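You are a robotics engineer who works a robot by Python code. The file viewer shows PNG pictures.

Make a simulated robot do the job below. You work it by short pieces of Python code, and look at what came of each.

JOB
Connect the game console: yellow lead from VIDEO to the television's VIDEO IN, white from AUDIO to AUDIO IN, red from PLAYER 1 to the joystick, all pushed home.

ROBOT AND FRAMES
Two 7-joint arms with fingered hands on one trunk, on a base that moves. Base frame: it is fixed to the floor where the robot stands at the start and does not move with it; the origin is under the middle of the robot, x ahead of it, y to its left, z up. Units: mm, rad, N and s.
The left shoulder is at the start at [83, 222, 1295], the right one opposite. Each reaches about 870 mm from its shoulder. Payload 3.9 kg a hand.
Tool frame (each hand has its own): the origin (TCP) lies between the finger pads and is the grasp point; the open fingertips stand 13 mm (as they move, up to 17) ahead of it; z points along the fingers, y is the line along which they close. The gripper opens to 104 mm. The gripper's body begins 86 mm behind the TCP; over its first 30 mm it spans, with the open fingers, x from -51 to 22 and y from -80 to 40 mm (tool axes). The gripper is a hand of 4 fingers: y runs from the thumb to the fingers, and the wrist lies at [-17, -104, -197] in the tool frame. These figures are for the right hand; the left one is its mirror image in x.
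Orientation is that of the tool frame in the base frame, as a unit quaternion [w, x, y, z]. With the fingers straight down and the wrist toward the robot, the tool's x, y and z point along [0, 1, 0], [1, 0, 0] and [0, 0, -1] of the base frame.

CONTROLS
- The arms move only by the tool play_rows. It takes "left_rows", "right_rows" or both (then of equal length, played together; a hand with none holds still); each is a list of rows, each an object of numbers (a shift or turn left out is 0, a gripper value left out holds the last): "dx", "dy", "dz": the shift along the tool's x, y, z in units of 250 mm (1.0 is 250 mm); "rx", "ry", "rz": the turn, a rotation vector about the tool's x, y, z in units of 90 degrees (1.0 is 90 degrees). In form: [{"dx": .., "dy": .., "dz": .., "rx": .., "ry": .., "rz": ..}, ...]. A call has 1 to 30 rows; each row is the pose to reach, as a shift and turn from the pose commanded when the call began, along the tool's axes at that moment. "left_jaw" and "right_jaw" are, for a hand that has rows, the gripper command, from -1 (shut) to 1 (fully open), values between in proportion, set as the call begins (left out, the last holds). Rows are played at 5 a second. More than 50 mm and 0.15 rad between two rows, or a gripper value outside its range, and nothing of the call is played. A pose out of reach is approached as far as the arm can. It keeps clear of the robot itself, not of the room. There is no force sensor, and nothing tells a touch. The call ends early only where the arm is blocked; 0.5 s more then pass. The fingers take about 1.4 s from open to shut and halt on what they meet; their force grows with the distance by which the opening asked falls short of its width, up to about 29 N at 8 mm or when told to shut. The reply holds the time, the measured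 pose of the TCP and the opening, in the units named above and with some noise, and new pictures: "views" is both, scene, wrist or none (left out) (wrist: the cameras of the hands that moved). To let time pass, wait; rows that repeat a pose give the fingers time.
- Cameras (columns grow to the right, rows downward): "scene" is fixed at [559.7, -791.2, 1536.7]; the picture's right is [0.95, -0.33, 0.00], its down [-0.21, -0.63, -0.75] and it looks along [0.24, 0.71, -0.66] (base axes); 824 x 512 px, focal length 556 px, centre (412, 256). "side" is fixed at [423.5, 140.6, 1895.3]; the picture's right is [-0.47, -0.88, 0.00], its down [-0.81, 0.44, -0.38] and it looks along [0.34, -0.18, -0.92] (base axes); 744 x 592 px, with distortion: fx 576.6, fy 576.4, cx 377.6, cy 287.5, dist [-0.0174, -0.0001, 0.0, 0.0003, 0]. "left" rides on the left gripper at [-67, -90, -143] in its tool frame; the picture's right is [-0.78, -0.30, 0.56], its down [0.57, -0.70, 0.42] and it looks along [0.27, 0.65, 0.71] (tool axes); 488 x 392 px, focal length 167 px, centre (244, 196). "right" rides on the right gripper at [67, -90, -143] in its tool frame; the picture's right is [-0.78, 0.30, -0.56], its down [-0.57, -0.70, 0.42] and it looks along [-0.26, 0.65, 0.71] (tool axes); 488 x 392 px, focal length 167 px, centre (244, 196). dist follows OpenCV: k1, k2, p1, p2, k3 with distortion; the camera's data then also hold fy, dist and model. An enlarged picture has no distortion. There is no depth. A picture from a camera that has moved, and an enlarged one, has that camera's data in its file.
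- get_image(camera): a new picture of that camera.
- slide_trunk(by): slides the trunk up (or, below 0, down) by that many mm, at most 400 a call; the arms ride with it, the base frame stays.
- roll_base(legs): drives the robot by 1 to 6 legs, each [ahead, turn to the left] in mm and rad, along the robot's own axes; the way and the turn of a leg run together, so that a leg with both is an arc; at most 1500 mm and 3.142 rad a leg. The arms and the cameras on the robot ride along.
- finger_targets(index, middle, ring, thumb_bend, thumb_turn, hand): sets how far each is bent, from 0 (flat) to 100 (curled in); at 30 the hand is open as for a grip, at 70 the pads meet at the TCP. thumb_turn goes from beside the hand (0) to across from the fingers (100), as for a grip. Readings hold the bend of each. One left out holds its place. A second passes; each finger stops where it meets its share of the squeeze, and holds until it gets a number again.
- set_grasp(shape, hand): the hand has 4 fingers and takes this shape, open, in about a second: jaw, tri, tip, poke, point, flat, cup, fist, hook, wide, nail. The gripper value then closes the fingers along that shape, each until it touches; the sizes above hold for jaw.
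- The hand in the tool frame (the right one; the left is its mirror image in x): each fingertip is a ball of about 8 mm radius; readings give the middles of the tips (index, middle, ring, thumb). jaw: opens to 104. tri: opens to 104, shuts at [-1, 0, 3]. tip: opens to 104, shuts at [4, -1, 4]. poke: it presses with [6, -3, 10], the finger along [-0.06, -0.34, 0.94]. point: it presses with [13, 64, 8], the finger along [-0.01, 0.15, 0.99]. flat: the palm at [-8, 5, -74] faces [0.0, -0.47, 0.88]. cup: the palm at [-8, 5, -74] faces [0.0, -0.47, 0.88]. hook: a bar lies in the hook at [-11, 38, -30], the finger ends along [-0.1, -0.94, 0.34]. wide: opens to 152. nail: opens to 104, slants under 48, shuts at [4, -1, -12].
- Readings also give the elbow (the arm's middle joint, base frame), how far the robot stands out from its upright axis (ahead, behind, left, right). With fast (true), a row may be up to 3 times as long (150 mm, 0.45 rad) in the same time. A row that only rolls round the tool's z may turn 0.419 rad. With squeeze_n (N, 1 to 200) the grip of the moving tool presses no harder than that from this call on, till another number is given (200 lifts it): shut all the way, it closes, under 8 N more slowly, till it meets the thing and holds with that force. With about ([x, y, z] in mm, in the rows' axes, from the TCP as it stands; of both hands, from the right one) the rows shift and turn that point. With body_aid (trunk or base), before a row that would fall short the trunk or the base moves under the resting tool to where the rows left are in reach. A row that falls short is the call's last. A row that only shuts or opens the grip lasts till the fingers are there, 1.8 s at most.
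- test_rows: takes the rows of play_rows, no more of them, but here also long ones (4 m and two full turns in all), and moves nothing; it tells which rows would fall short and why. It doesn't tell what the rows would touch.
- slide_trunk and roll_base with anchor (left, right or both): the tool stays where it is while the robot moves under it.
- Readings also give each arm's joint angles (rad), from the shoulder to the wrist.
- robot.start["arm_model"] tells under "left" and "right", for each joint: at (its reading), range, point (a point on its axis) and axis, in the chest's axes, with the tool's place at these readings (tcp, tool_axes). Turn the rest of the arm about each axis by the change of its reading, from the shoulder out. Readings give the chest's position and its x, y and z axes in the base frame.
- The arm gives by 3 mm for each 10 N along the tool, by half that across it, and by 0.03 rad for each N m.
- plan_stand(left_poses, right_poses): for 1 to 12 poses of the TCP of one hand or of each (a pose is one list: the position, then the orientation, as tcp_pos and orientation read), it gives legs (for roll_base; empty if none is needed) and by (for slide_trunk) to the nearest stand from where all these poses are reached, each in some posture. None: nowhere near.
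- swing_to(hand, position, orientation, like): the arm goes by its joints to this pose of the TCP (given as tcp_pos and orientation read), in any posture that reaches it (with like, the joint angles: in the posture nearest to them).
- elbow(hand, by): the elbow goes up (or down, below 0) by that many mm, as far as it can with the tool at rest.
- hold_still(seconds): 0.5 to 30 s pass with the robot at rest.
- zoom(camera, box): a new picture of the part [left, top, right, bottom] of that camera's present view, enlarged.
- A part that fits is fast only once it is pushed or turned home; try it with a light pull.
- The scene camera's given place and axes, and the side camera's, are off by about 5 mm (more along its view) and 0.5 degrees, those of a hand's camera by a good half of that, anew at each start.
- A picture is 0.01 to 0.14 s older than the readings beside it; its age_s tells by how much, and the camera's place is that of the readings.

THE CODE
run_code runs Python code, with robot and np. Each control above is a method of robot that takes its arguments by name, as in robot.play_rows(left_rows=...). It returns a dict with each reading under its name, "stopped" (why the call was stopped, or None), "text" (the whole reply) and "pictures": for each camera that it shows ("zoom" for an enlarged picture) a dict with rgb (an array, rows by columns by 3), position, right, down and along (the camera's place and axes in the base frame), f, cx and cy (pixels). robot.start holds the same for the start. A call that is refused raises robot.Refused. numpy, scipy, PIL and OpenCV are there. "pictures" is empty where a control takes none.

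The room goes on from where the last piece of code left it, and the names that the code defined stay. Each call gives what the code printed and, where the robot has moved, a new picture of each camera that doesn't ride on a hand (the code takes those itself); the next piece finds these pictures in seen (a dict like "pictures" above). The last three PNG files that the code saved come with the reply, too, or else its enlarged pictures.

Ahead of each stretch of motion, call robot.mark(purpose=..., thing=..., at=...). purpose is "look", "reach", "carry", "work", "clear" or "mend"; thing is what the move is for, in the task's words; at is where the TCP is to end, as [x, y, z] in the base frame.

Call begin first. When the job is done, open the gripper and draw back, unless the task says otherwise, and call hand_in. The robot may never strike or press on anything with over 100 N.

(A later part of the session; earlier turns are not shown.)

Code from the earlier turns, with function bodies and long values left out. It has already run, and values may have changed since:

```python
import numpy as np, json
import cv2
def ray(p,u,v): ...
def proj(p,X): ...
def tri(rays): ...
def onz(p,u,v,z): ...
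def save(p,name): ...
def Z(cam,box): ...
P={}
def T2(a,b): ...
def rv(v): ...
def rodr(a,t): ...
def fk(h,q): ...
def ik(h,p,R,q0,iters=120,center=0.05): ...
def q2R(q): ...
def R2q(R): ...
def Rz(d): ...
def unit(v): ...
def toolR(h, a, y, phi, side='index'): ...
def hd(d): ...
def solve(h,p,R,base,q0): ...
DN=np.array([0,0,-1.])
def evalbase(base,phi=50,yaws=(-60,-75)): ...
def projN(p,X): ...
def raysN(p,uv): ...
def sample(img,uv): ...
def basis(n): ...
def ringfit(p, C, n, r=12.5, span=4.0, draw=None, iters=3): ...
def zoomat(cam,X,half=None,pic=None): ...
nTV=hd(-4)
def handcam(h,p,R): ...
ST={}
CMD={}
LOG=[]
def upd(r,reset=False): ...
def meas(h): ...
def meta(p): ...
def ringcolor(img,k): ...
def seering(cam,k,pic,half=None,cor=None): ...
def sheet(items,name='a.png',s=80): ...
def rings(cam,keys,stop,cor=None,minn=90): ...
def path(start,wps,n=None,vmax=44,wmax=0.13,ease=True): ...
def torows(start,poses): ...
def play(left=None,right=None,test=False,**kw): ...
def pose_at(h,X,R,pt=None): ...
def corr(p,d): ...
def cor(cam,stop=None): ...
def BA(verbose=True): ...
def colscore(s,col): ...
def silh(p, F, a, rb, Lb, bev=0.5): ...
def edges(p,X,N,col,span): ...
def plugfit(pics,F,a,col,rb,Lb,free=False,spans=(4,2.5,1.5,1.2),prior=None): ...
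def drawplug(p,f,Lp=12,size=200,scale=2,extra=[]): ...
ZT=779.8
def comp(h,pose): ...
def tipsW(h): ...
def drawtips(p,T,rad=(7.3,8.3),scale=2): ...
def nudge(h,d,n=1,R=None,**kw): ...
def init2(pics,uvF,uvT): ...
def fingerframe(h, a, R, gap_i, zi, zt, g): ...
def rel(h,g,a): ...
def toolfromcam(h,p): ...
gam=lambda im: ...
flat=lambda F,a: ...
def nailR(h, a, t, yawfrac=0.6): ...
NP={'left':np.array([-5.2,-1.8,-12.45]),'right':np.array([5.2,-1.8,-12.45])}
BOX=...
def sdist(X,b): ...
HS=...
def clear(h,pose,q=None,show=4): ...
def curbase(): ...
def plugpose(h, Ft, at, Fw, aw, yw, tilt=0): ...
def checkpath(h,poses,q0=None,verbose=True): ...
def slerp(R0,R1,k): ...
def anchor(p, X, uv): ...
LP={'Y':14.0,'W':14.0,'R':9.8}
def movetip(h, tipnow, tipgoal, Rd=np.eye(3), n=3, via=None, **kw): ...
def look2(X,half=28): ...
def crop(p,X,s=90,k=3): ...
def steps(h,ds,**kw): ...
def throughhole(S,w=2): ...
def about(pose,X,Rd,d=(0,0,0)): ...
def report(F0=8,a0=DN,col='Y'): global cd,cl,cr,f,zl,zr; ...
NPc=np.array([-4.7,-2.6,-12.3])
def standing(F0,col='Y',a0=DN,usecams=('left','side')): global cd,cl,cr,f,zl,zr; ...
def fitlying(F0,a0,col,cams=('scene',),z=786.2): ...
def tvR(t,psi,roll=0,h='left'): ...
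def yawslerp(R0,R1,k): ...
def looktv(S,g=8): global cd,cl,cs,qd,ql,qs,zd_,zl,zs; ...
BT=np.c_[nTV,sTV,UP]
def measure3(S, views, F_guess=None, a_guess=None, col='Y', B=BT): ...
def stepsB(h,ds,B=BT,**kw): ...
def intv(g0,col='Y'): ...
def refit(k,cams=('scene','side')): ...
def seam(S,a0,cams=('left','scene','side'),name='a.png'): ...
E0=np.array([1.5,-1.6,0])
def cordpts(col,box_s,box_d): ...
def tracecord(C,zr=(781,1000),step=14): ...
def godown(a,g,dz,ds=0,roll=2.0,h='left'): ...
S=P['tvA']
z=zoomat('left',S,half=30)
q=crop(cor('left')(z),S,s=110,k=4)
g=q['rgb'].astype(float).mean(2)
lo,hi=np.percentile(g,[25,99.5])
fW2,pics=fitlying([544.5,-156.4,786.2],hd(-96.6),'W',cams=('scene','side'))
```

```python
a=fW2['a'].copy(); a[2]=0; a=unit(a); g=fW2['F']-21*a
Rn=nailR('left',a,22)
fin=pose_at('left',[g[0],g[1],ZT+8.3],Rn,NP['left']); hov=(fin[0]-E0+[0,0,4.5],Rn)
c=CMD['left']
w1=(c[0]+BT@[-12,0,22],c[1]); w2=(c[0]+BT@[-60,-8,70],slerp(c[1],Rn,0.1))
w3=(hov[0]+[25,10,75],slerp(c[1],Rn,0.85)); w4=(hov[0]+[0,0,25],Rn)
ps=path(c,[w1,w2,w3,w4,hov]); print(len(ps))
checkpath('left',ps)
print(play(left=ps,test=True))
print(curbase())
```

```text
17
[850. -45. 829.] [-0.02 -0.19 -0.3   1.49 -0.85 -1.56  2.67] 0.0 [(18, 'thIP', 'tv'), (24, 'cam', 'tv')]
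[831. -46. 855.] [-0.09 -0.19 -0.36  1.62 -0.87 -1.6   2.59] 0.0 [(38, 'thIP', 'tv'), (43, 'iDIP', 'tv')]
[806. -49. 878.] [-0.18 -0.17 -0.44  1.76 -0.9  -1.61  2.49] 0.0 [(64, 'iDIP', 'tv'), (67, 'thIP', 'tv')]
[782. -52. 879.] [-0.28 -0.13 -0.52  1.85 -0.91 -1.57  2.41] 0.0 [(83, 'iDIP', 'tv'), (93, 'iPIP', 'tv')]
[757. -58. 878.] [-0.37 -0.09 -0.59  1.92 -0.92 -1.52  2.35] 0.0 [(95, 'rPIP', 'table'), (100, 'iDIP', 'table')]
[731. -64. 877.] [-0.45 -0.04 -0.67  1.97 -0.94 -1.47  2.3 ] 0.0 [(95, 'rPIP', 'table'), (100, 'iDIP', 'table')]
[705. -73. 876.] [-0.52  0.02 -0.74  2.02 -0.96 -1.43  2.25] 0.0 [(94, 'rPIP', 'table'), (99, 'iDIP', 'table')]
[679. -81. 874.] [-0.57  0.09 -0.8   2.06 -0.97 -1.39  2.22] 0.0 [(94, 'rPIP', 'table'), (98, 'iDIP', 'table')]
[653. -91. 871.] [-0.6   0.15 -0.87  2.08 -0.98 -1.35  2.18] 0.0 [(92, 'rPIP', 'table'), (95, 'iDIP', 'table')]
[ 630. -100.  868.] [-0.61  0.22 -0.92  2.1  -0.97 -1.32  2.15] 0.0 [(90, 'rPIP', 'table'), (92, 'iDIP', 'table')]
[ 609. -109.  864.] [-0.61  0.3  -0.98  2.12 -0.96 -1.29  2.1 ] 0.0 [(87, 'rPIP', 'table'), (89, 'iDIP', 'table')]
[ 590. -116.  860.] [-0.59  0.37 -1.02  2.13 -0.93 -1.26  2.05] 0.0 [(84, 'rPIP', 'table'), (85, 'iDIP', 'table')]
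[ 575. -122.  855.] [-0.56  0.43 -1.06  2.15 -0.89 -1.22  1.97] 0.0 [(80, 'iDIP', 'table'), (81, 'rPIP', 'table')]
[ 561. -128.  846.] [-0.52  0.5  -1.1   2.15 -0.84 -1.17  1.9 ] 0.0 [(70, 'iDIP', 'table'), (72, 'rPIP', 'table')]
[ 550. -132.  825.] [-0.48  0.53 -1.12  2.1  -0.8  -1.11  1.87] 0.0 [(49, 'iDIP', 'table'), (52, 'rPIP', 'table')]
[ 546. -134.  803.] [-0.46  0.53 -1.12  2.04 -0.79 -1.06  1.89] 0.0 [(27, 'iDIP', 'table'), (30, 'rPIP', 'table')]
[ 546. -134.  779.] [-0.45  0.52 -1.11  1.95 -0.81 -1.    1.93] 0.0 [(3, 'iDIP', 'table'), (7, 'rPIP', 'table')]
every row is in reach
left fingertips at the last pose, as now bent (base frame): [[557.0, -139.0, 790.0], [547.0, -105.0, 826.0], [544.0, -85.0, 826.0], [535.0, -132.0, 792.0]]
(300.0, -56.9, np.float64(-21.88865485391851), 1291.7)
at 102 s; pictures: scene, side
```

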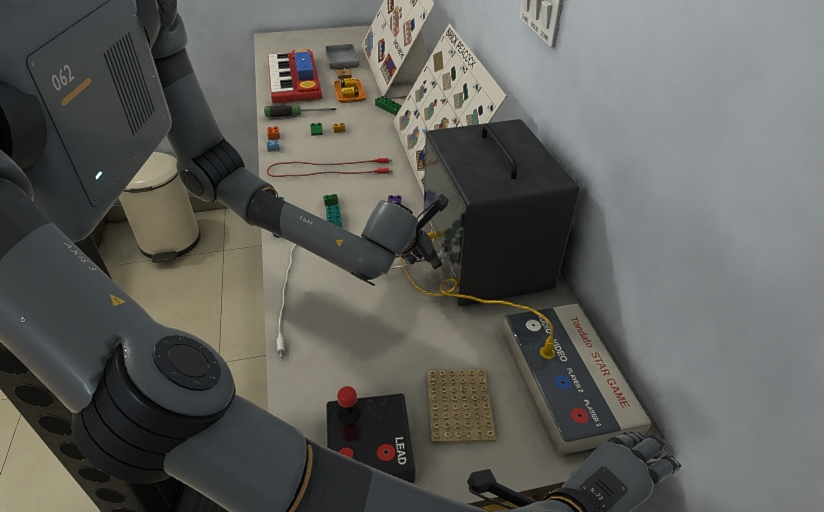

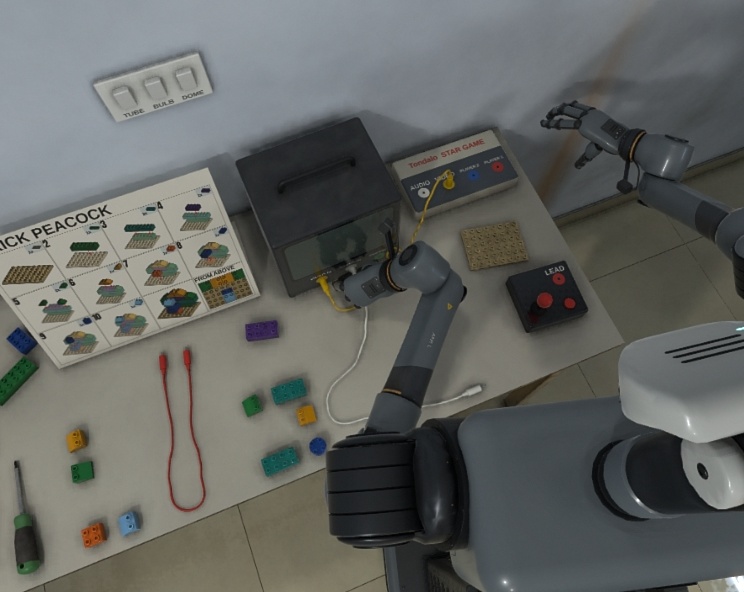

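```python
robot.mark(purpose='clear',thing='white plug in AUDIO IN',at=w1[0].tolist())
r=play(left=[c,(c[0]+BT@[-4,0,9],c[1])],left_jaw=-0.56,squeeze_n=5)
robot.mark(purpose='reach',thing='white lead, console end',at=hov[0].tolist())
ps=path(CMD['left'],[w1,w2,w3,w4,hov])
r=play(left=ps); rel('left',g,a)
zl=zoomat('left',g,half=41); save(gam(zl['rgb']),'b.png')
f2,pics=fitlying(fW2['F'],a,'W',cams=('left',))
pt,Rt=toolfromcam('left',zl); print('pinch by cam - g',pt+Rt@NP['left']-g, 'F shift',f2['F']-fW2['F'])
seam(P['tvA'],nTV,cams=('scene','side'),name='a.png')
```

```text
left t 103.0 rows 2 pos [857.3 -46.8 818.3] err [ 0.1  -1.37  0.6 ] rot err [-0.01  0.13 -0.01] w 24.0 q [0.068, 0.03, -0.478, 1.475, -0.59, -1.66, 2.822]
left t 106.9 rows 17 pos [ 547.5 -135.   778.1] err [ 1.67 -1.14 -0.9 ] rot err [ 0.02 -0.02  0.21] w 24.0 q [-0.23, 0.641, -1.297, 1.972, -0.724, -1.136, 2.117]
index/thumb: along [ 0.26 -1.51] side [ 20.69 -18.73] up [4.2  6.36]
plug [ 543.17 -156.31  786.2 ] -96.5 [56] 51
pinch by cam - g [-1.68  2.06  5.41] F shift [-1.3   0.18 -0.02]
at 107 s; pictures: scene, side, b.png, a.png
```

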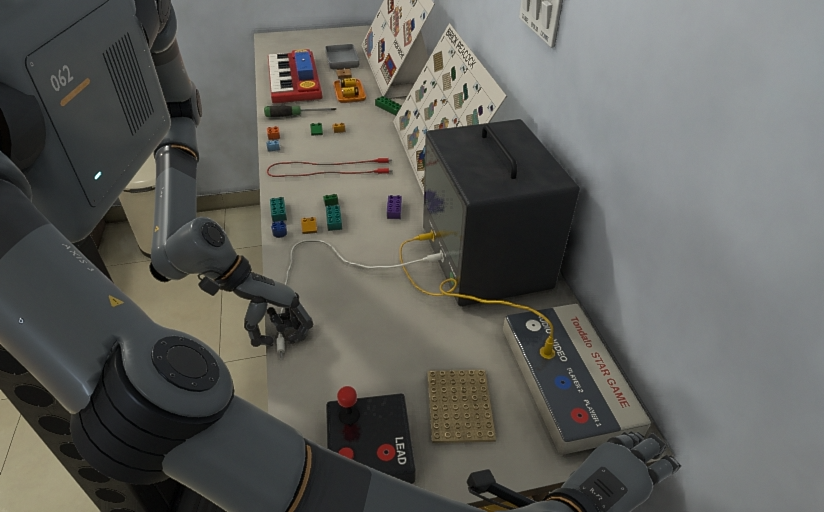

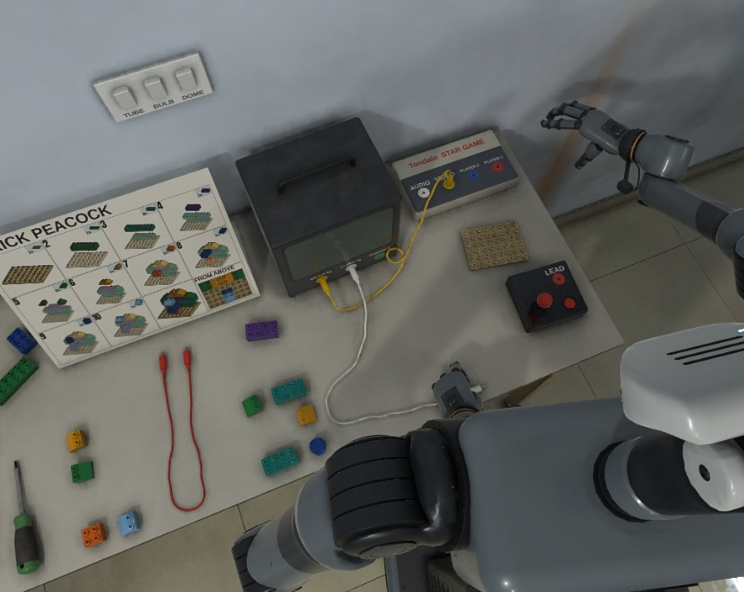

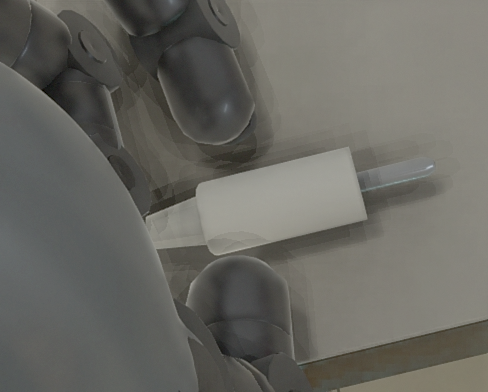

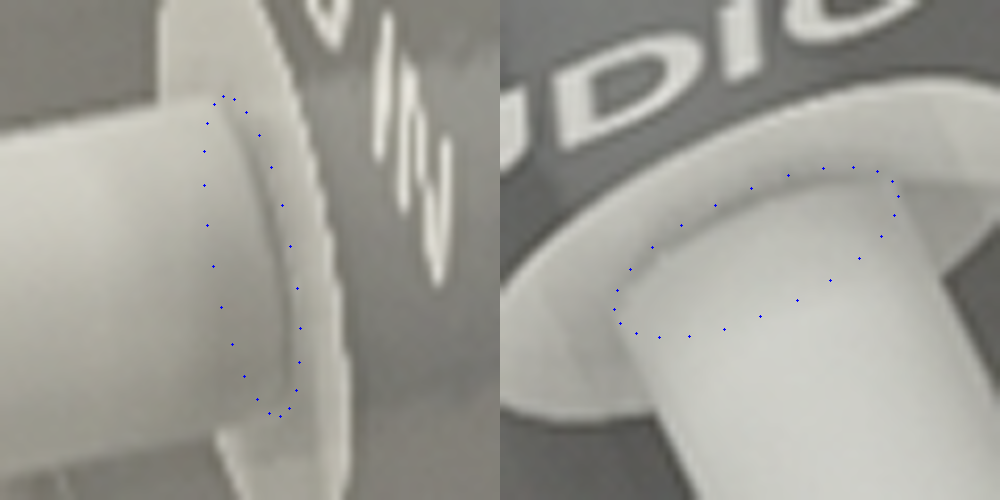

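```python
CMD['left']=(CMD['left'][0]+a*0.8,CMD['left'][1]) if False else CMD['left']
r=godown(a,g,-4.6,-0.5)
zl=zoomat('left',g,half=41); save(gam(zl['rgb']),'b.png')
zs=zoomat('scene',g); save(gam(zs['rgb']),'a.png')
```

```text
left t 107.7 rows 2 pos [ 546.  -135.2  774.4] err [ 0.19 -1.34 -0.02] rot err [0.2  0.21 0.06] w 24.1 q [-0.234, 0.632, -1.304, 1.944, -0.775, -1.133, 2.142]
index/thumb: along [ 0.72 -1.15] side [ 18.83 -20.63] up [1.11 2.07]
left t 108.8 rows 1 pos [ 545.7 -135.6  774.8] err [-0.11 -1.74  0.38] rot err [ 0.13 -0.03  0.11] w 9.1 q [-0.234, 0.632, -1.304, 1.946, -0.775, -1.133, 2.142]
index/thumb: along [ 1.45 -2.29] side [  9.06 -16.73] up [2.04 2.39]
at 109 s; pictures: scene, side, b.png, a.png
```

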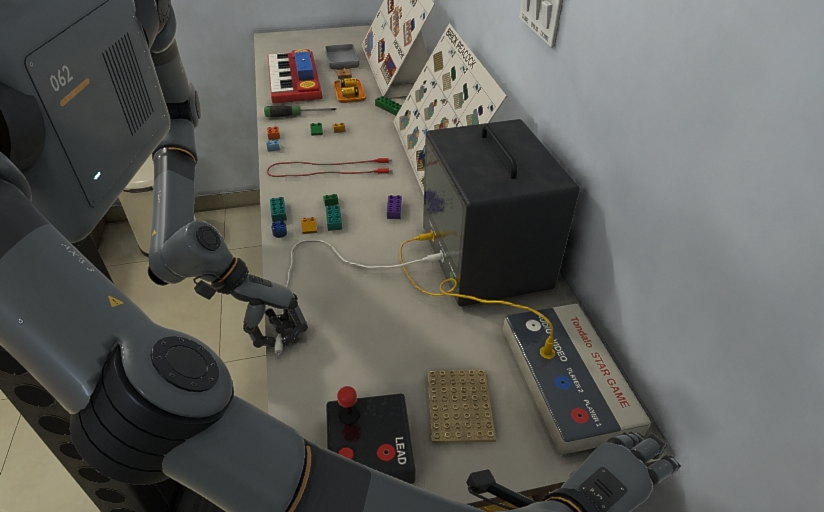

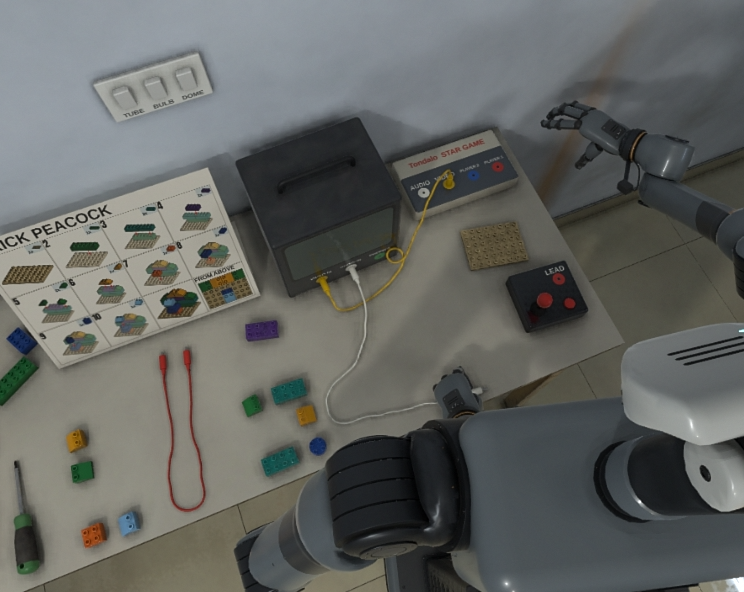

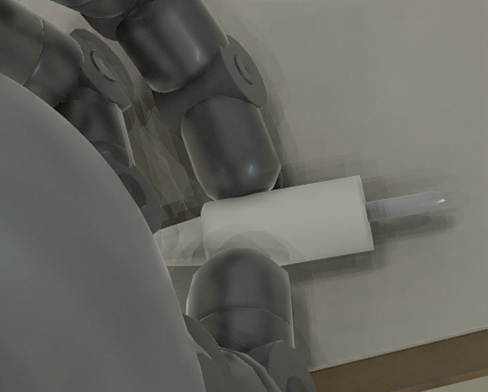

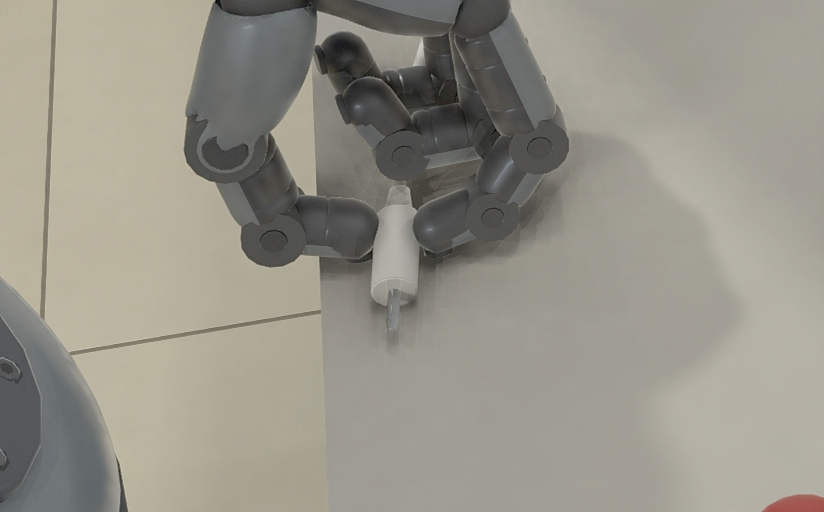

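```python
S=P['cA']
robot.mark(purpose='carry',thing='white plug to the console AUDIO socket',at=[945,-262,850])
r=steps('left',[[0,0,8],[0,0,16],[2,0,26],[5,0,40]])
pm,Rm=meas('left'); F0=pm+Rm@np.array([-23,-7,-3.]); a0=Rm@unit(np.array([-0.92,-0.22,0.3]))
zl=zoomat('left',F0-a0*10,half=41); cl=cor('left')(zl); cs=cor('scene')(zoomat('scene',F0-a0*10)); 
best=None
for dz in(-4,0,4):
    f=plugfit([cl,cs],F0+[0,0,dz],a0,'W',6.35,27.9,spans=(5,4,3,2,1.5,1.2))
    if best is None or f['inl']>best['inl']: best=f
f=best; pt,Rt=toolfromcam('left',zl)
print(f['F'],f['a'],f['inl'],f['n'],'tool',Rm.T@(f['F']-pm),Rm.T@f['a'],Rt.T@(f['F']-pt))
save(np.hstack([drawplug(cl,f,14,size=250,scale=1),drawplug(cs,f,14,size=250,scale=2)]),'a.png')
print(HS)
```

```text
left t 110.0 rows 4 pos [ 552.  -132.7  814.7] err [1.19 1.16 0.28] rot err [ 0.3   0.11 -0.01] w 6.9 q [-0.241, 0.667, -1.295, 2.084, -0.738, -1.204, 2.059]
[ 546.04 -154.05  820.73] [-0.22 -0.98 -0.01] 56 [37, 34] tool [-21.6   -7.32   2.76] [-0.88 -0.26  0.39] [-21.52  -6.55   1.73]
{'cam': ([-69, -97, -150], 17), 'stalk': ([-40, -85, -150], 10), 'collar': ([15, -68, -145], 40), 'wrist': ([17, -104, -197], 50), 'palmI': ([-8, 15, -85], 17), 'palmR': ([36, 15, -88], 16), 'thbase': ([-3, -45, -85], 20), 'thMP': ([-2, -45, -45], 12), 'thIP': ([-1, -44, -15], 10), 'iDIP': ([-10, 34, -14], 9), 'iPIP': ([-11, 42, -36], 10), 'mPIP': ([12, 35, -31], 10), 'rPIP': ([36, 33, -37], 10), 'rDIP': ([32, 4, -39], 10)}
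at 110 s; pictures: scene, side, a.png
```

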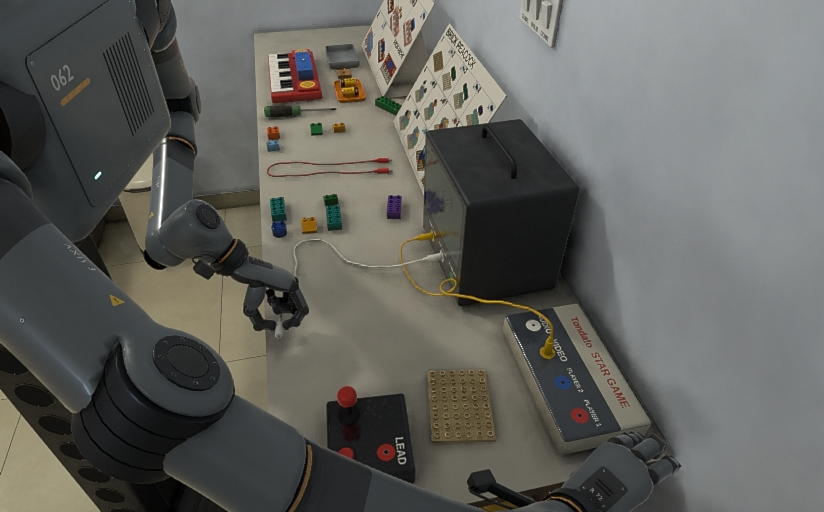

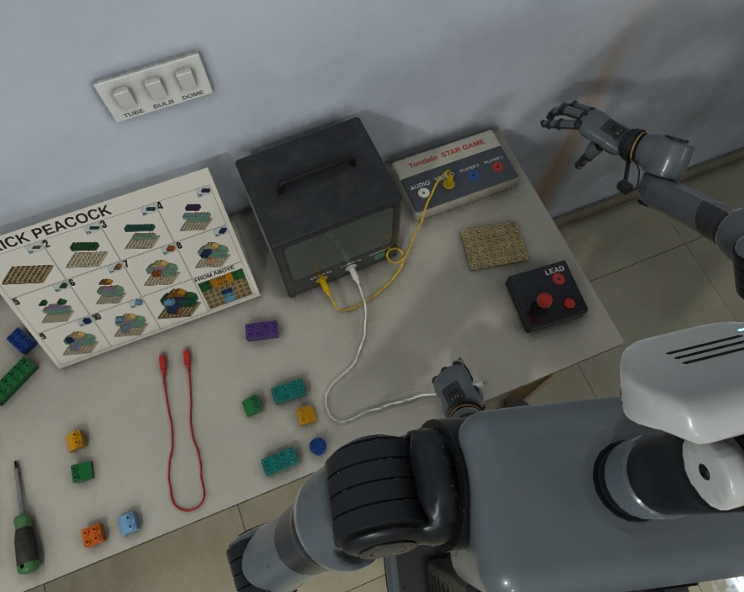

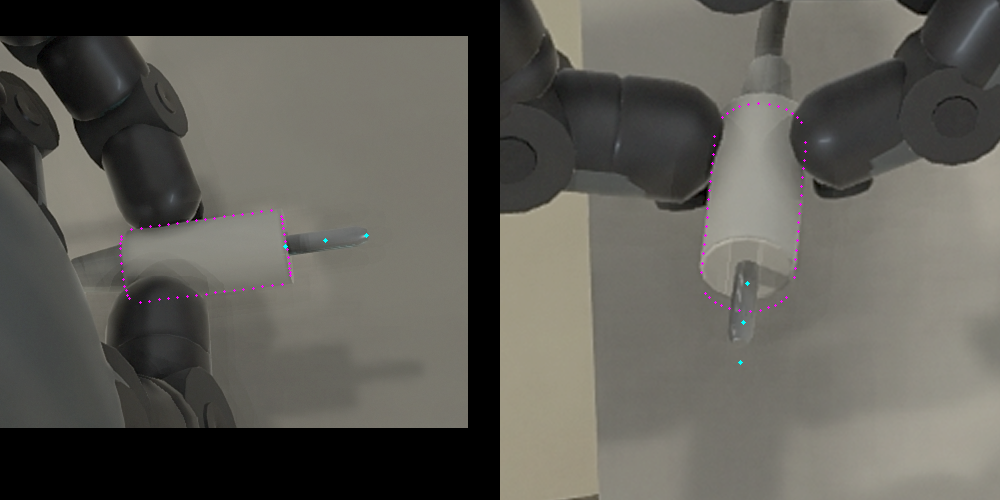

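```python
ql=crop(cl,f['F'],s=150,k=2); qs=crop(cs,f['F'],s=100,k=3)
save(np.hstack([ql['rgb'],qs['rgb']]),'a.png')
zr=zoomat('right',P['cA']+[-30,0,30],half=80); save(cv2.resize(gam(zr['rgb']),None,fx=2,fy=2),'b.png')
C=cordpts('Y',[390,220,590,370],[310,160,470,320]); Yp=tracecord(C); print(Yp.round())
```

```text
[[ 882.   21.  830.]
 [ 815. -147.  976.]
 [ 826. -163.  984.]
 [ 822. -155.  978.]
 [ 830. -170.  986.]
 [ 872.   21.  825.]
 [ 826.  -99.  930.]
 [ 820. -115.  944.]
 [ 810. -140.  966.]
 [ 860.   21.  824.]
 [ 817.  -95.  927.]
 [ 809. -119.  948.]
 [ 804. -131.  958.]
 [ 881.   20.  820.]
 [ 830. -109.  934.]
 [ 816. -145.  966.]
 [ 889.   18.  816.]
 [ 821. -151.  966.]
 [ 825. -159.  972.]
 [ 851.   21.  822.]
 [ 808.  -99.  928.]
 [ 799. -123.  948.]
 [ 869.   21.  815.]
 [ 824.  -98.  921.]
 [ 815. -121.  941.]
 [ 809. -137.  955.]
 [ 860.   21.  814.]
 [ 816.  -98.  920.]
 [ 807. -121.  940.]
 [ 804. -130.  948.]
 [ 878.   19.  811.]
 [ 830. -102.  920.]
 [ 824. -119.  934.]
 [ 814. -143.  956.]
 [ 842.   21.  818.]
 [ 795. -114.  938.]
 [ 831.   21.  817.]
 [ 788. -106.  930.]
 [ 821.   20.  814.]
 [ 785.  -94.  916.]
 [ 815.   18.  807.]
 [ 784.  -81.  896.]
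 [ 812.   13.  801.]
 [ 786.  -69.  875.]
 [ 809.    4.  798.]
 [ 790.  -56.  854.]
 [ 804.  -15.  804.]
 [ 794.  -47.  834.]
 [ 805.  -19.  796.]
 [ 797.  -43.  820.]
 [ 807.  -22.  788.]
 [ 808.  -31.  784.]
 [ 808.  -57.  799.]
 [ 856. -179.  888.]
 [ 865. -121.  830.]
 [ 855. -142.  852.]
 [ 846. -164.  875.]
 [ 810.  -52.  783.]
 [ 867. -134.  840.]
 [ 850. -170.  878.]
 [ 856. -121.  827.]
 [ 845. -145.  853.]
 [ 840. -157.  866.]
 [ 856. -176.  876.]
 [ 813.  -69.  790.]
 [ 846. -127.  826.]
 [ 837. -147.  847.]
 [ 873. -127.  815.]
 [ 864. -146.  836.]
 [ 853. -170.  862.]
 [ 814.  -74.  782.]
 [ 817.  -88.  792.]
 [ 839. -139.  829.]
 [ 867. -125.  804.]
 [ 855. -150.  832.]
 [ 849. -164.  847.]
 [ 820. -103.  798.]
 [ 851. -132.  811.]
 [ 842. -151.  832.]
 [ 824. -114.  802.]
 [ 828. -126.  808.]
 [ 860. -129.  800.]
 [ 850. -151.  824.]
 [ 847. -159.  832.]
 [ 869. -128.  796.]
 [ 858. -153.  824.]
 [ 852. -165.  837.]
 [ 832. -136.  814.]
 [ 837. -143.  820.]
 [ 877. -129.  794.]
 [ 866. -153.  820.]
 [ 857. -171.  840.]
 [ 884. -134.  794.]
 [ 876. -150.  812.]
 [ 862. -178.  843.]
 [ 867. -184.  846.]
 [ 872. -190.  849.]
 [ 877. -197.  852.]
 [ 881. -204.  854.]
 [ 885. -211.  857.]
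 [ 890. -217.  858.]
 [ 895. -222.  862.]
 [ 900. -227.  864.]
 [ 905. -232.  868.]
 [ 910. -237.  870.]
 [ 914. -242.  872.]
 [ 919. -248.  874.]
 [ 922. -255.  877.]
 [ 902. -285.  914.]
 [ 927. -260.  879.]
 [ 909. -286.  910.]
 [ 931. -266.  881.]
 [ 916. -287.  908.]
 [ 935. -272.  884.]
 [ 922. -290.  907.]
 [ 939. -278.  886.]
 [ 925. -296.  909.]
 [ 942. -285.  888.]
 [ 931. -300.  906.]
 [ 945. -292.  888.]
 [ 936. -305.  904.]
 [ 949. -300.  888.]
 [ 942. -308.  899.]
 [ 951. -309.  890.]
 [ 953. -309.  880.]
 [ 958. -314.  880.]
 [ 959. -314.  870.]
 [ 965. -309.  853.]
 [ 955. -321.  869.]
 [ 968. -307.  839.]
 [ 956. -322.  860.]
 [ 969. -300.  820.]
 [ 953. -319.  848.]
 [ 971. -307.  827.]
 [ 957. -323.  852.]
 [ 970. -298.  806.]
 [ 953. -318.  837.]
 [ 973. -304.  812.]
 [ 958. -323.  840.]
 [ 976. -311.  820.]
 [ 962. -327.  844.]
 [ 969. -293.  790.]
 [ 946. -320.  832.]
 [ 972. -298.  796.]
 [ 953. -321.  830.]
 [ 976. -304.  800.]
 [ 960. -323.  830.]
 [ 981. -310.  800.]
 [ 964. -330.  830.]
 [ 943. -323.  825.]
 [ 972. -297.  783.]
 [ 950. -324.  824.]
 [ 977. -302.  786.]
 [ 957. -325.  822.]
 [ 983. -309.  787.]
 [ 965. -328.  818.]
 [ 946. -326.  818.]
 [ 954. -327.  816.]
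 [ 961. -330.  810.]]
at 110 s; pictures: a.png, b.png
```

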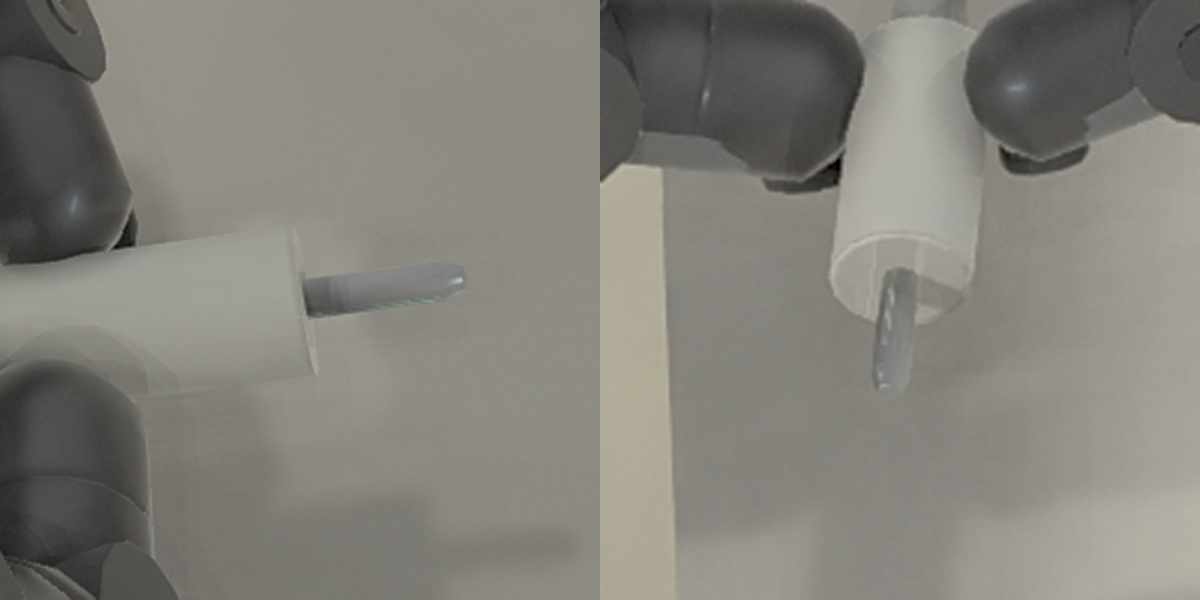

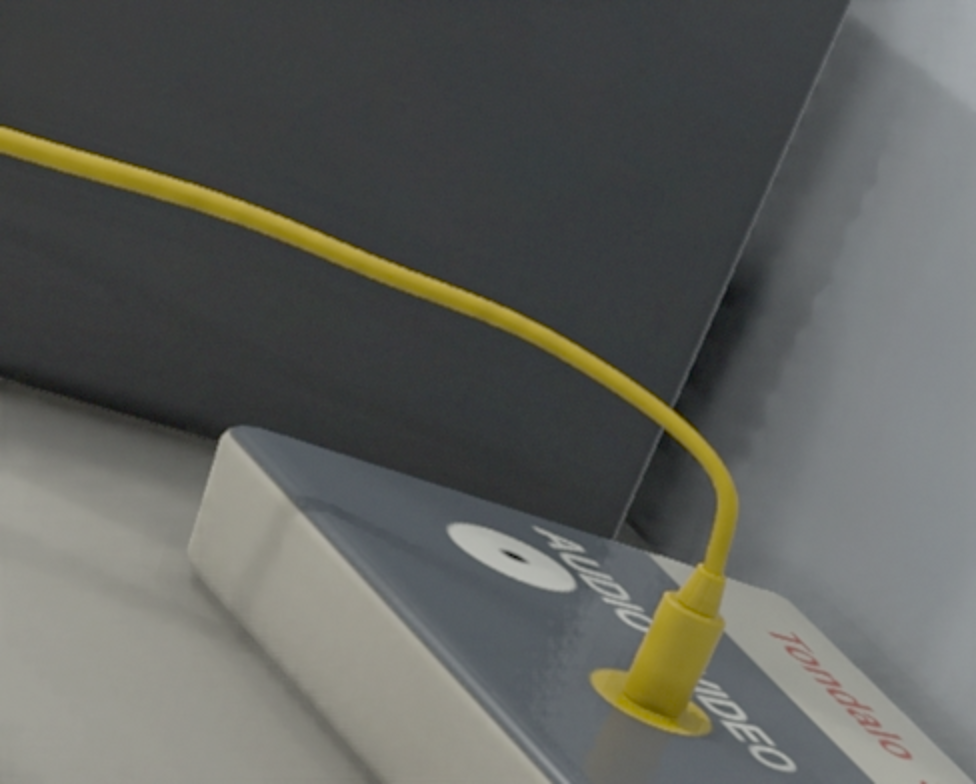

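```python
tip,e1=tri([ray(ql,468,279),ray(qs,288,385)]); Fm,e2=tri([ray(ql,305,298),ray(qs,301,277)])
print(tip,e1,Fm,e2,np.linalg.norm(tip-Fm))
f=plugfit([cl,cs],Fm,unit(tip-Fm),'W',6.35,27.9,spans=(2,1.5,1.2),prior=lambda F,a:np.r_[(F+a*14-tip)*1.5,(F-Fm)*1.5])
Ft=Rm.T@(f['F']-pm); at=Rm.T@f['a']; print(f['a'],f['inl'],Ft,at)
BOX['yplug']=([956.4,-325.1],0,[6.4,6.4],[821,862])
for yw in(-96,-90,-84,-75,-65):
  for tl in (0,4,10):
    ps=plugpose('left',Ft,at,S+[0,0,0],DN,hd(yw),tl)
    q,e1,e2,pts=solve('left',*ps,curbase(),np.array([0.5,0.1,-0.5,1.0,0.5,-0.5,2.0]))
    print(yw,tl,ps[0].round(),'cam',(ps[0]+ps[1]@np.array([-67,-90,-143])).round(),round(e1,1),clear('left',ps,pts,5))
for L_ in LOG:
    p_=np.array(L_.get('left_tcp_pos',[0,0,0]))
    if p_[0]>930 and p_[1]<-280: print(L_['time'],p_,L_['left_joint angles'],L_['left_width'],L_['chest position'])
```

```text
[ 542.51 -167.22  823.88] [1.19, 1.19] [ 545.84 -153.97  823.27] [0.93, 0.93] 13.671960557387681
[-0.24 -0.97  0.  ] 47 [-22.6   -7.24   0.34] [-0.88 -0.29  0.37]
-96 0 [ 971. -267.  843.] cam [ 823. -167.  812.] 0.9 [(-15, 'collar', 'tv'), (6, 'thIP', 'console'), (11, 'iDIP', 'yplug'), (12, 'fore', 'tv'), (13, 'wrist', 'tv')]
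-96 4 [ 973. -268.  843.] cam [ 824. -167.  823.] 0.3 [(-18, 'collar', 'tv'), (5, 'fore', 'tv'), (6, 'wrist', 'tv'), (7, 'thIP', 'console'), (10, 'iDIP', 'yplug')]
-96 10 [ 977. -269.  841.] cam [ 826. -167.  839.] 0.0 [(-19, 'collar', 'tv'), (-6, 'fore', 'tv'), (-6, 'wrist', 'tv'), (7, 'thIP', 'console'), (8, 'iPIP', 'yplug')]
-90 0 [ 971. -266.  843.] cam [ 813. -182.  812.] 32.6 [(0, 'collar', 'tv'), (6, 'thIP', 'console'), (8, 'fore', 'tv'), (10, 'iDIP', 'yplug'), (11, 'iPIP', 'yplug')]
-90 4 [ 974. -267.  843.] cam [ 814. -182.  823.] 34.1 [(-3, 'collar', 'tv'), (1, 'fore', 'tv'), (6, 'thIP', 'console'), (8, 'iPIP', 'yplug'), (9, 'iDIP', 'yplug')]
-90 10 [ 977. -267.  841.] cam [ 816. -182.  839.] 0.0 [(-7, 'collar', 'tv'), (4, 'iPIP', 'yplug'), (6, 'fore', 'tv'), (6, 'wrist', 'tv'), (7, 'thIP', 'console')]
-84 0 [ 971. -266.  843.] cam [ 805. -198.  812.] 0.0 [(5, 'thIP', 'console'), (6, 'iPIP', 'yplug'), (9, 'iDIP', 'yplug'), (13, 'thMP', 'console'), (14, 'cam', 'table')]
-84 4 [ 974. -266.  843.] cam [ 806. -198.  823.] 0.0 [(3, 'iPIP', 'yplug'), (6, 'thIP', 'console'), (9, 'iDIP', 'yplug'), (11, 'collar', 'tv'), (15, 'thMP', 'console')]
-84 10 [ 977. -266.  841.] cam [ 808. -198.  839.] 0.0 [(1, 'iPIP', 'yplug'), (6, 'collar', 'tv'), (7, 'thIP', 'console'), (9, 'iDIP', 'yplug'), (18, 'mPIP', 'yplug')]
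-75 0 [ 971. -264.  843.] cam [ 797. -223.  812.] 0.0 [(-1, 'iPIP', 'yplug'), (4, 'thIP', 'console'), (9, 'iDIP', 'yplug'), (13, 'thMP', 'console'), (14, 'cam', 'table')]
-75 4 [ 974. -264.  843.] cam [ 797. -223.  823.] 0.0 [(-2, 'iPIP', 'yplug'), (5, 'thIP', 'console'), (9, 'iDIP', 'yplug'), (15, 'thMP', 'console'), (17, 'mPIP', 'yplug')]
-75 10 [ 977. -263.  841.] cam [ 800. -223.  839.] 0.0 [(-2, 'iPIP', 'yplug'), (6, 'thIP', 'console'), (11, 'iDIP', 'yplug'), (18, 'thMP', 'console'), (18, 'mPIP', 'yplug')]
-65 0 [ 971. -263.  843.] cam [ 792. -253.  812.] 0.0 [(-5, 'iPIP', 'yplug'), (4, 'thIP', 'console'), (11, 'iDIP', 'yplug'), (14, 'cam', 'table'), (15, 'thMP', 'console')]
-65 4 [ 973. -262.  843.] cam [ 793. -253.  823.] 0.0 [(-4, 'iPIP', 'yplug'), (5, 'thIP', 'console'), (13, 'iDIP', 'yplug'), (16, 'thMP', 'console'), (17, 'mPIP', 'yplug')]
-65 10 [ 976. -261.  841.] cam [ 795. -252.  839.] 0.0 [(-2, 'iPIP', 'yplug'), (6, 'thIP', 'console'), (16, 'iDIP', 'yplug'), (19, 'thMP', 'console'), (19, 'iDIP', 'console')]
36.0 [ 971.7 -327.5  866.5] [0.958, 0.276, -1.689, 0.77, -0.82, -0.724, 1.368] 6.4 [299.9, -58.1, 1292.6]
39.5 [ 970.9 -326.3  859.7] [0.941, 0.216, -1.726, 0.665, -0.894, -0.777, 1.421] 6.1 [299.8, -57.9, 1292.6]
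40.5 [ 974.4 -326.1  857.1] [0.941, 0.197, -1.737, 0.62, -0.908, -0.764, 1.454] 7.0 [299.8, -58.0, 1292.6]
41.8 [ 966.9 -326.8  849.7] [0.929, 0.187, -1.74, 0.616, -0.911, -0.777, 1.452] 5.8 [299.6, -57.8, 1292.5]
43.3 [ 960.5 -328.   843.1] [0.908, 0.136, -1.766, 0.538, -0.953, -0.81, 1.494] 5.4 [299.5, -57.7, 1292.5]
44.6 [ 961.5 -328.3  836.1] [0.911, 0.136, -1.756, 0.532, -0.934, -0.763, 1.491] 4.4 [299.5, -56.6, 1291.5]
46.7 [ 971.7 -328.2  847.8] [0.96, 0.236, -1.724, 0.7, -0.789, -0.688, 1.372] 21.9 [300.3, -57.3, 1292.0]
48.5 [ 970.3 -329.3  839.9] [0.949, 0.201, -1.737, 0.637, -0.819, -0.681, 1.419] 5.6 [297.2, -58.6, 1291.2]
49.9 [ 971.5 -324.4  862.6] [0.963, 0.288, -1.689, 0.796, -0.761, -0.703, 1.299] 19.6 [299.5, -57.9, 1290.2]
51.6 [ 966.7 -328.4  856. ] [0.953, 0.253, -1.696, 0.742, -0.796, -0.703, 1.349] 3.6 [297.4, -57.9, 1291.6]
52.7 [ 968.3 -326.9  853.7] [0.951, 0.258, -1.698, 0.74, -0.805, -0.702, 1.361] 3.1 [296.4, -58.9, 1290.7]
53.4 [ 968.  -325.2  853.1] [0.948, 0.262, -1.698, 0.74, -0.815, -0.705, 1.372] 2.8 [297.2, -58.2, 1292.1]
54.8 [ 968.2 -324.4  858.1] [0.951, 0.278, -1.681, 0.784, -0.778, -0.705, 1.304] 0.5 [299.2, -58.2, 1292.0]
at 110 s; pictures: none, as the robot has not moved
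```

```python
c=CMD['left']; Ft=np.array([-22.6,-7.2,-0.5]); at=unit(np.array([-0.9,-0.28,0.33]))
pf,Rf=plugpose('left',Ft,at,S,DN,hd(-83),0)
def wp(F,k): R=slerp(c[1],Rf,k); return (np.array(F,float)-R@Ft,R)
W=[wp([600,-180,875],0.2),wp([740,-250,925],0.72),wp([900,-275,930],1),wp(S+[-4,-2,100],1),wp(S+[0,0,72],1)]
ps=path(c,W); print(len(ps)); checkpath('left',ps); print(play(left=ps,test=True))
```

```text
24
[ 560. -137.  824.] [-0.37  0.57 -1.17  2.08 -0.8  -1.14  1.88] 0.0 [(50, 'thIP', 'table'), (51, 'iDIP', 'table')]
[ 570. -141.  835.] [-0.4   0.53 -1.14  2.09 -0.83 -1.15  1.77] 0.0 [(59, 'thIP', 'table'), (63, 'iDIP', 'table')]
[ 581. -146.  847.] [-0.39  0.49 -1.13  2.1  -0.85 -1.18  1.67] 0.0 [(69, 'thIP', 'table'), (76, 'iDIP', 'table')]
[ 594. -151.  859.] [-0.37  0.46 -1.12  2.1  -0.87 -1.2   1.57] 0.0 [(79, 'thIP', 'table'), (90, 'iDIP', 'table')]
[ 607. -157.  870.] [-0.35  0.42 -1.11  2.1  -0.89 -1.21  1.47] 0.0 [(87, 'thIP', 'table'), (102, 'iDIP', 'table')]
[ 621. -164.  879.] [-0.33  0.39 -1.09  2.08 -0.91 -1.22  1.38] 0.0 [(94, 'thIP', 'table'), (112, 'iDIP', 'table')]
[ 635. -172.  888.] [-0.3   0.36 -1.08  2.06 -0.94 -1.22  1.29] 0.0 [(101, 'thIP', 'table'), (123, 'iDIP', 'table')]
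[ 648. -180.  898.] [-0.27  0.33 -1.08  2.04 -0.96 -1.22  1.2 ] 0.0 [(108, 'thIP', 'table'), (122, 'iDIP', 'ball')]
[ 661. -189.  906.] [-0.23  0.3  -1.07  2.01 -0.98 -1.22  1.12] 0.0 [(115, 'thIP', 'table'), (118, 'iDIP', 'ball')]
[ 675. -199.  915.] [-0.19  0.28 -1.06  1.98 -1.   -1.21  1.05] 0.0 [(117, 'iDIP', 'ball'), (121, 'thIP', 'table')]
[ 689. -208.  922.] [-0.14  0.27 -1.06  1.95 -1.02 -1.19  0.97] 0.0 [(117, 'iDIP', 'ball'), (123, 'iPIP', 'ball')]
[ 705. -218.  929.] [-0.09  0.27 -1.06  1.91 -1.03 -1.17  0.91] 0.0 [(120, 'iDIP', 'ball'), (124, 'iPIP', 'ball')]
[ 721. -227.  934.] [-0.03  0.27 -1.05  1.87 -1.04 -1.15  0.85] 0.0 [(125, 'iDIP', 'ball'), (125, 'thMP', 'ball')]
[ 740. -235.  939.] [ 0.03  0.29 -1.05  1.83 -1.05 -1.11  0.79] 0.0 [(119, 'cam', 'ball'), (125, 'thbase', 'ball')]
[ 761. -243.  942.] [ 0.1   0.32 -1.05  1.78 -1.05 -1.06  0.74] 0.0 [(107, 'cam', 'ball'), (123, 'thbase', 'ball')]
[ 787. -252.  946.] [ 0.17  0.35 -1.05  1.72 -1.06 -1.    0.7 ] 0.0 [(98, 'cam', 'ball'), (121, 'thIP', 'tv')]
[ 815. -260.  948.] [ 0.25  0.38 -1.04  1.65 -1.06 -0.93  0.67] 0.0 [(97, 'cam', 'ball'), (98, 'thIP', 'tv')]
[ 845. -268.  950.] [ 0.32  0.4  -1.04  1.58 -1.07 -0.85  0.67] 0.0 [(81, 'thIP', 'tv'), (97, 'thMP', 'tv')]
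[ 875. -273.  952.] [ 0.38  0.42 -1.03  1.5  -1.09 -0.78  0.68] 0.0 [(72, 'thIP', 'tv'), (81, 'thMP', 'tv')]
[ 903. -275.  952.] [ 0.44  0.43 -1.02  1.42 -1.1  -0.72  0.72] 0.0 [(71, 'thIP', 'tv'), (71, 'thMP', 'tv')]
[ 933. -273.  951.] [ 0.49  0.44 -1.    1.34 -1.11 -0.66  0.78] 0.0 [(56, 'collar', 'tv'), (64, 'thbase', 'tv')]
[ 960. -269.  947.] [ 0.53  0.45 -0.99  1.26 -1.15 -0.61  0.86] 0.0 [(32, 'collar', 'tv'), (55, 'fore', 'tv')]
[ 969. -267.  938.] [ 0.55  0.44 -0.99  1.2  -1.19 -0.59  0.93] 0.0 [(24, 'collar', 'tv'), (46, 'fore', 'tv')]
[ 971. -266.  915.] [ 0.57  0.43 -1.03  1.12 -1.27 -0.6   1.06] 0.0 [(22, 'collar', 'tv'), (44, 'fore', 'tv')]
every row is in reach
left fingertips at the last pose, as now bent (base frame): [[960.0, -278.0, 915.0], [926.0, -261.0, 942.0], [924.0, -253.0, 961.0], [958.0, -253.0, 916.0]]
at 110 s; pictures: scene, side
```

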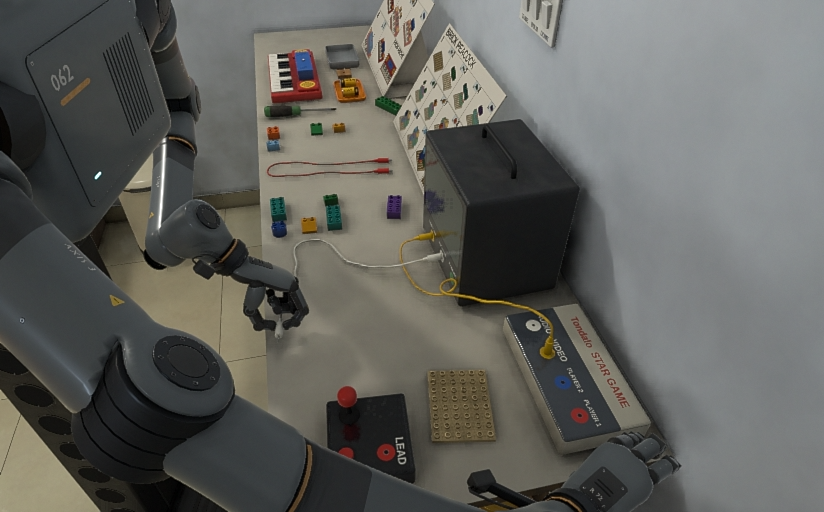

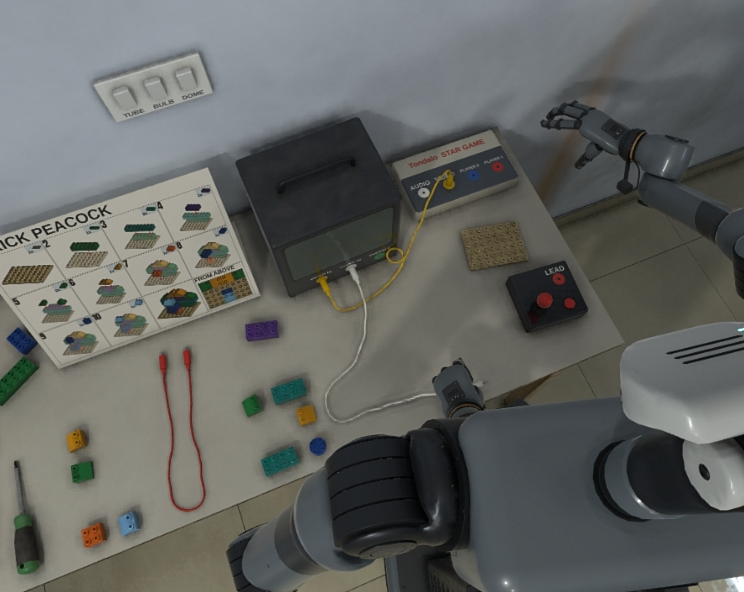

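```python
r=play(left=ps)
pm,Rm=meas('left'); Fg=pm+Rm@Ft
zl,zr=look2(Fg); cl,cr=cor('left')(zl),cor('right')(zr)
ql,qr=crop(cl,Fg,s=150,k=2),crop(cr,Fg,s=150,k=2)
save(np.hstack([ql['rgb'],qr['rgb']]),'a.png')
z2=zoomat('scene',Fg+[-60,40,0],half=130); save(gam(z2['rgb']),'b.png')
```

```text
left t 115.3 rows 24 pos [ 973.7 -267.1  914.4] err [ 2.76 -1.57 -1.07] rot err [ 0.05  0.14 -0.05] w 6.4 q [0.826, 0.546, -1.466, 1.15, -0.965, -0.803, 1.203]
at 115 s; pictures: scene, side, a.png, b.png
```

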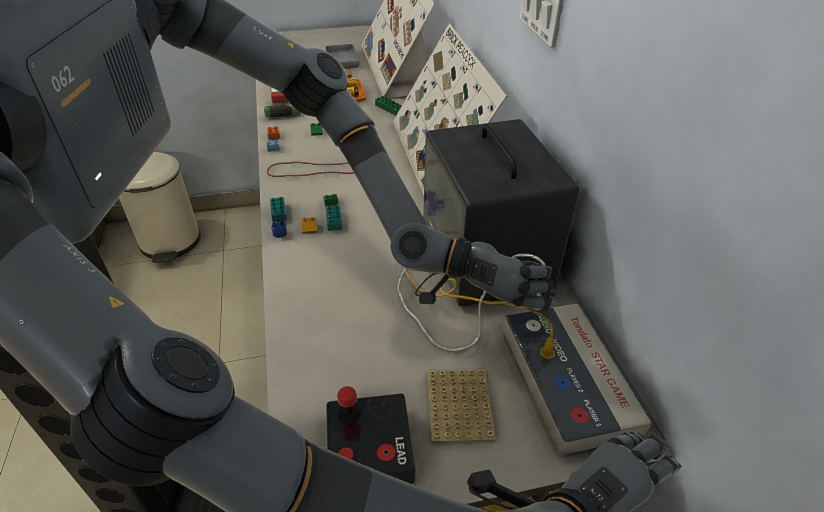

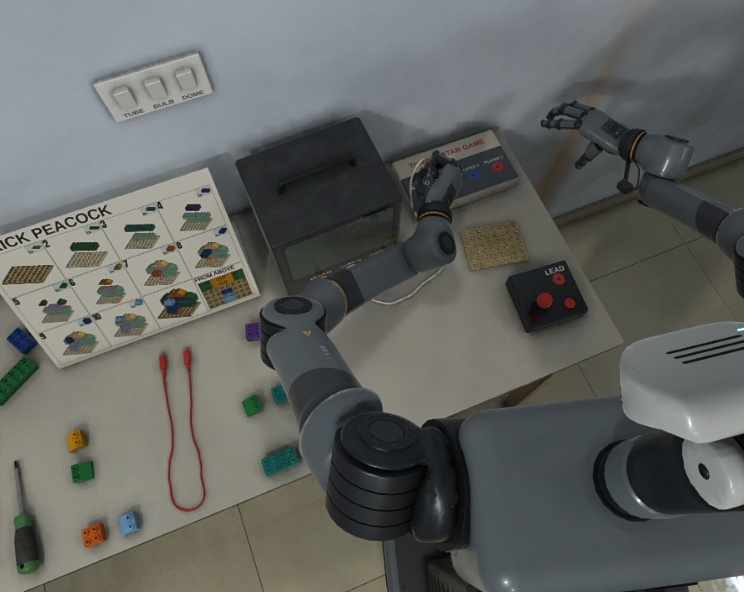

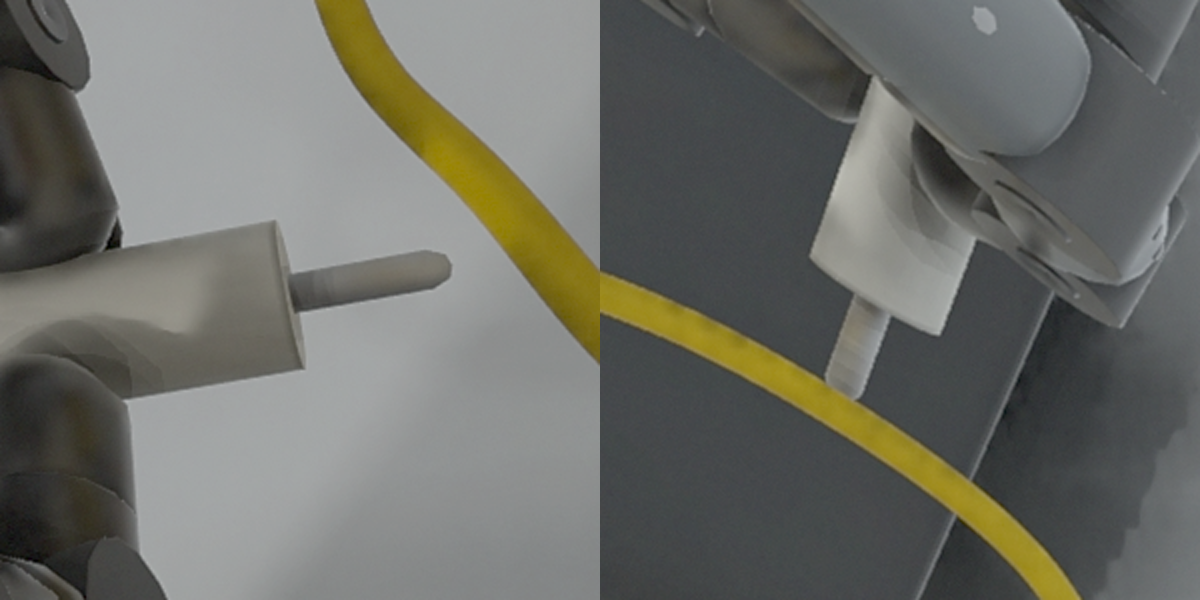

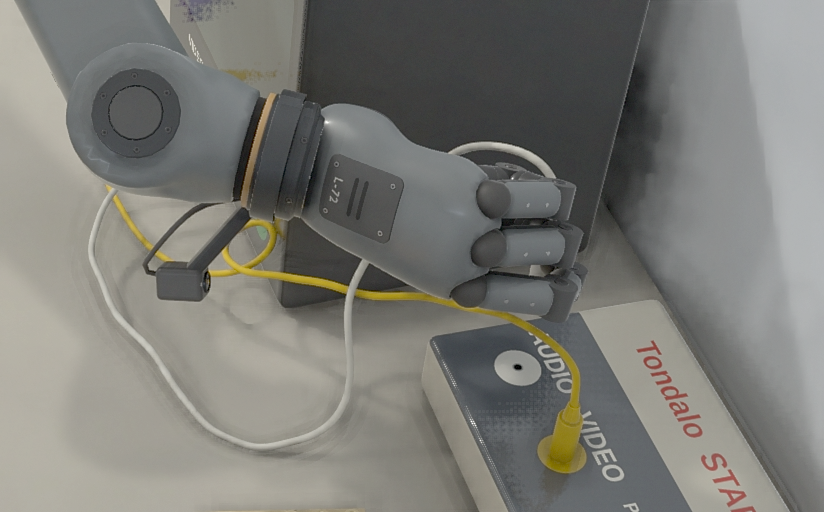

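```python
def hand2(tl,Fl,tr,Fr,col='W',h='left'):
    global f,Ft,at
    tip,e1=tri([ray(ql,*tl),ray(qr,*tr)]); Fm,e2=tri([ray(ql,*Fl),ray(qr,*Fr)])
    print('tip-S',tip-S,e1,'F-S',Fm-S,e2,np.linalg.norm(tip-Fm))
    f=plugfit([cl,cr],Fm,unit(tip-Fm),col,6.35,27.9,spans=(2,1.5,1.2),prior=lambda F,a:np.r_[(F+a*LP[col]-tip)*1.5,(F-Fm)*1.0])
    pm,Rm=meas(h); Ft=Rm.T@(f['F']-pm); at=Rm.T@f['a']; print('axis',f['a'],f['inl'],f['n'],'tool',Ft,at)
    save(np.hstack([drawplug(cl,f,LP[col],size=250,scale=1),drawplug(cr,f,LP[col],size=250,scale=1)]),'a.png')
    return tip
tip=hand2((451,266),(290,295),(243,398),(275,296))
print(cr['position'],cl['position'],ST['left_elbow'] if 'left_elbow' in ST else [k for k in ST])
```

```text
tip-S [ 0.53 -1.84 57.27] [0.45, 0.45] F-S [-0.14 -1.26 70.72] [0.78, 0.78] 13.480701057422188
axis [ 0.02 -0.04 -1.  ] 61 [47, 34] tool [-23.01  -7.64  -2.99] [-0.9  -0.24  0.35]
[ 738.31 -550.31  964.96] [ 801.9  -203.19  876.17] [694.2, 126.3, 1123.8]
at 115 s; pictures: a.png
```

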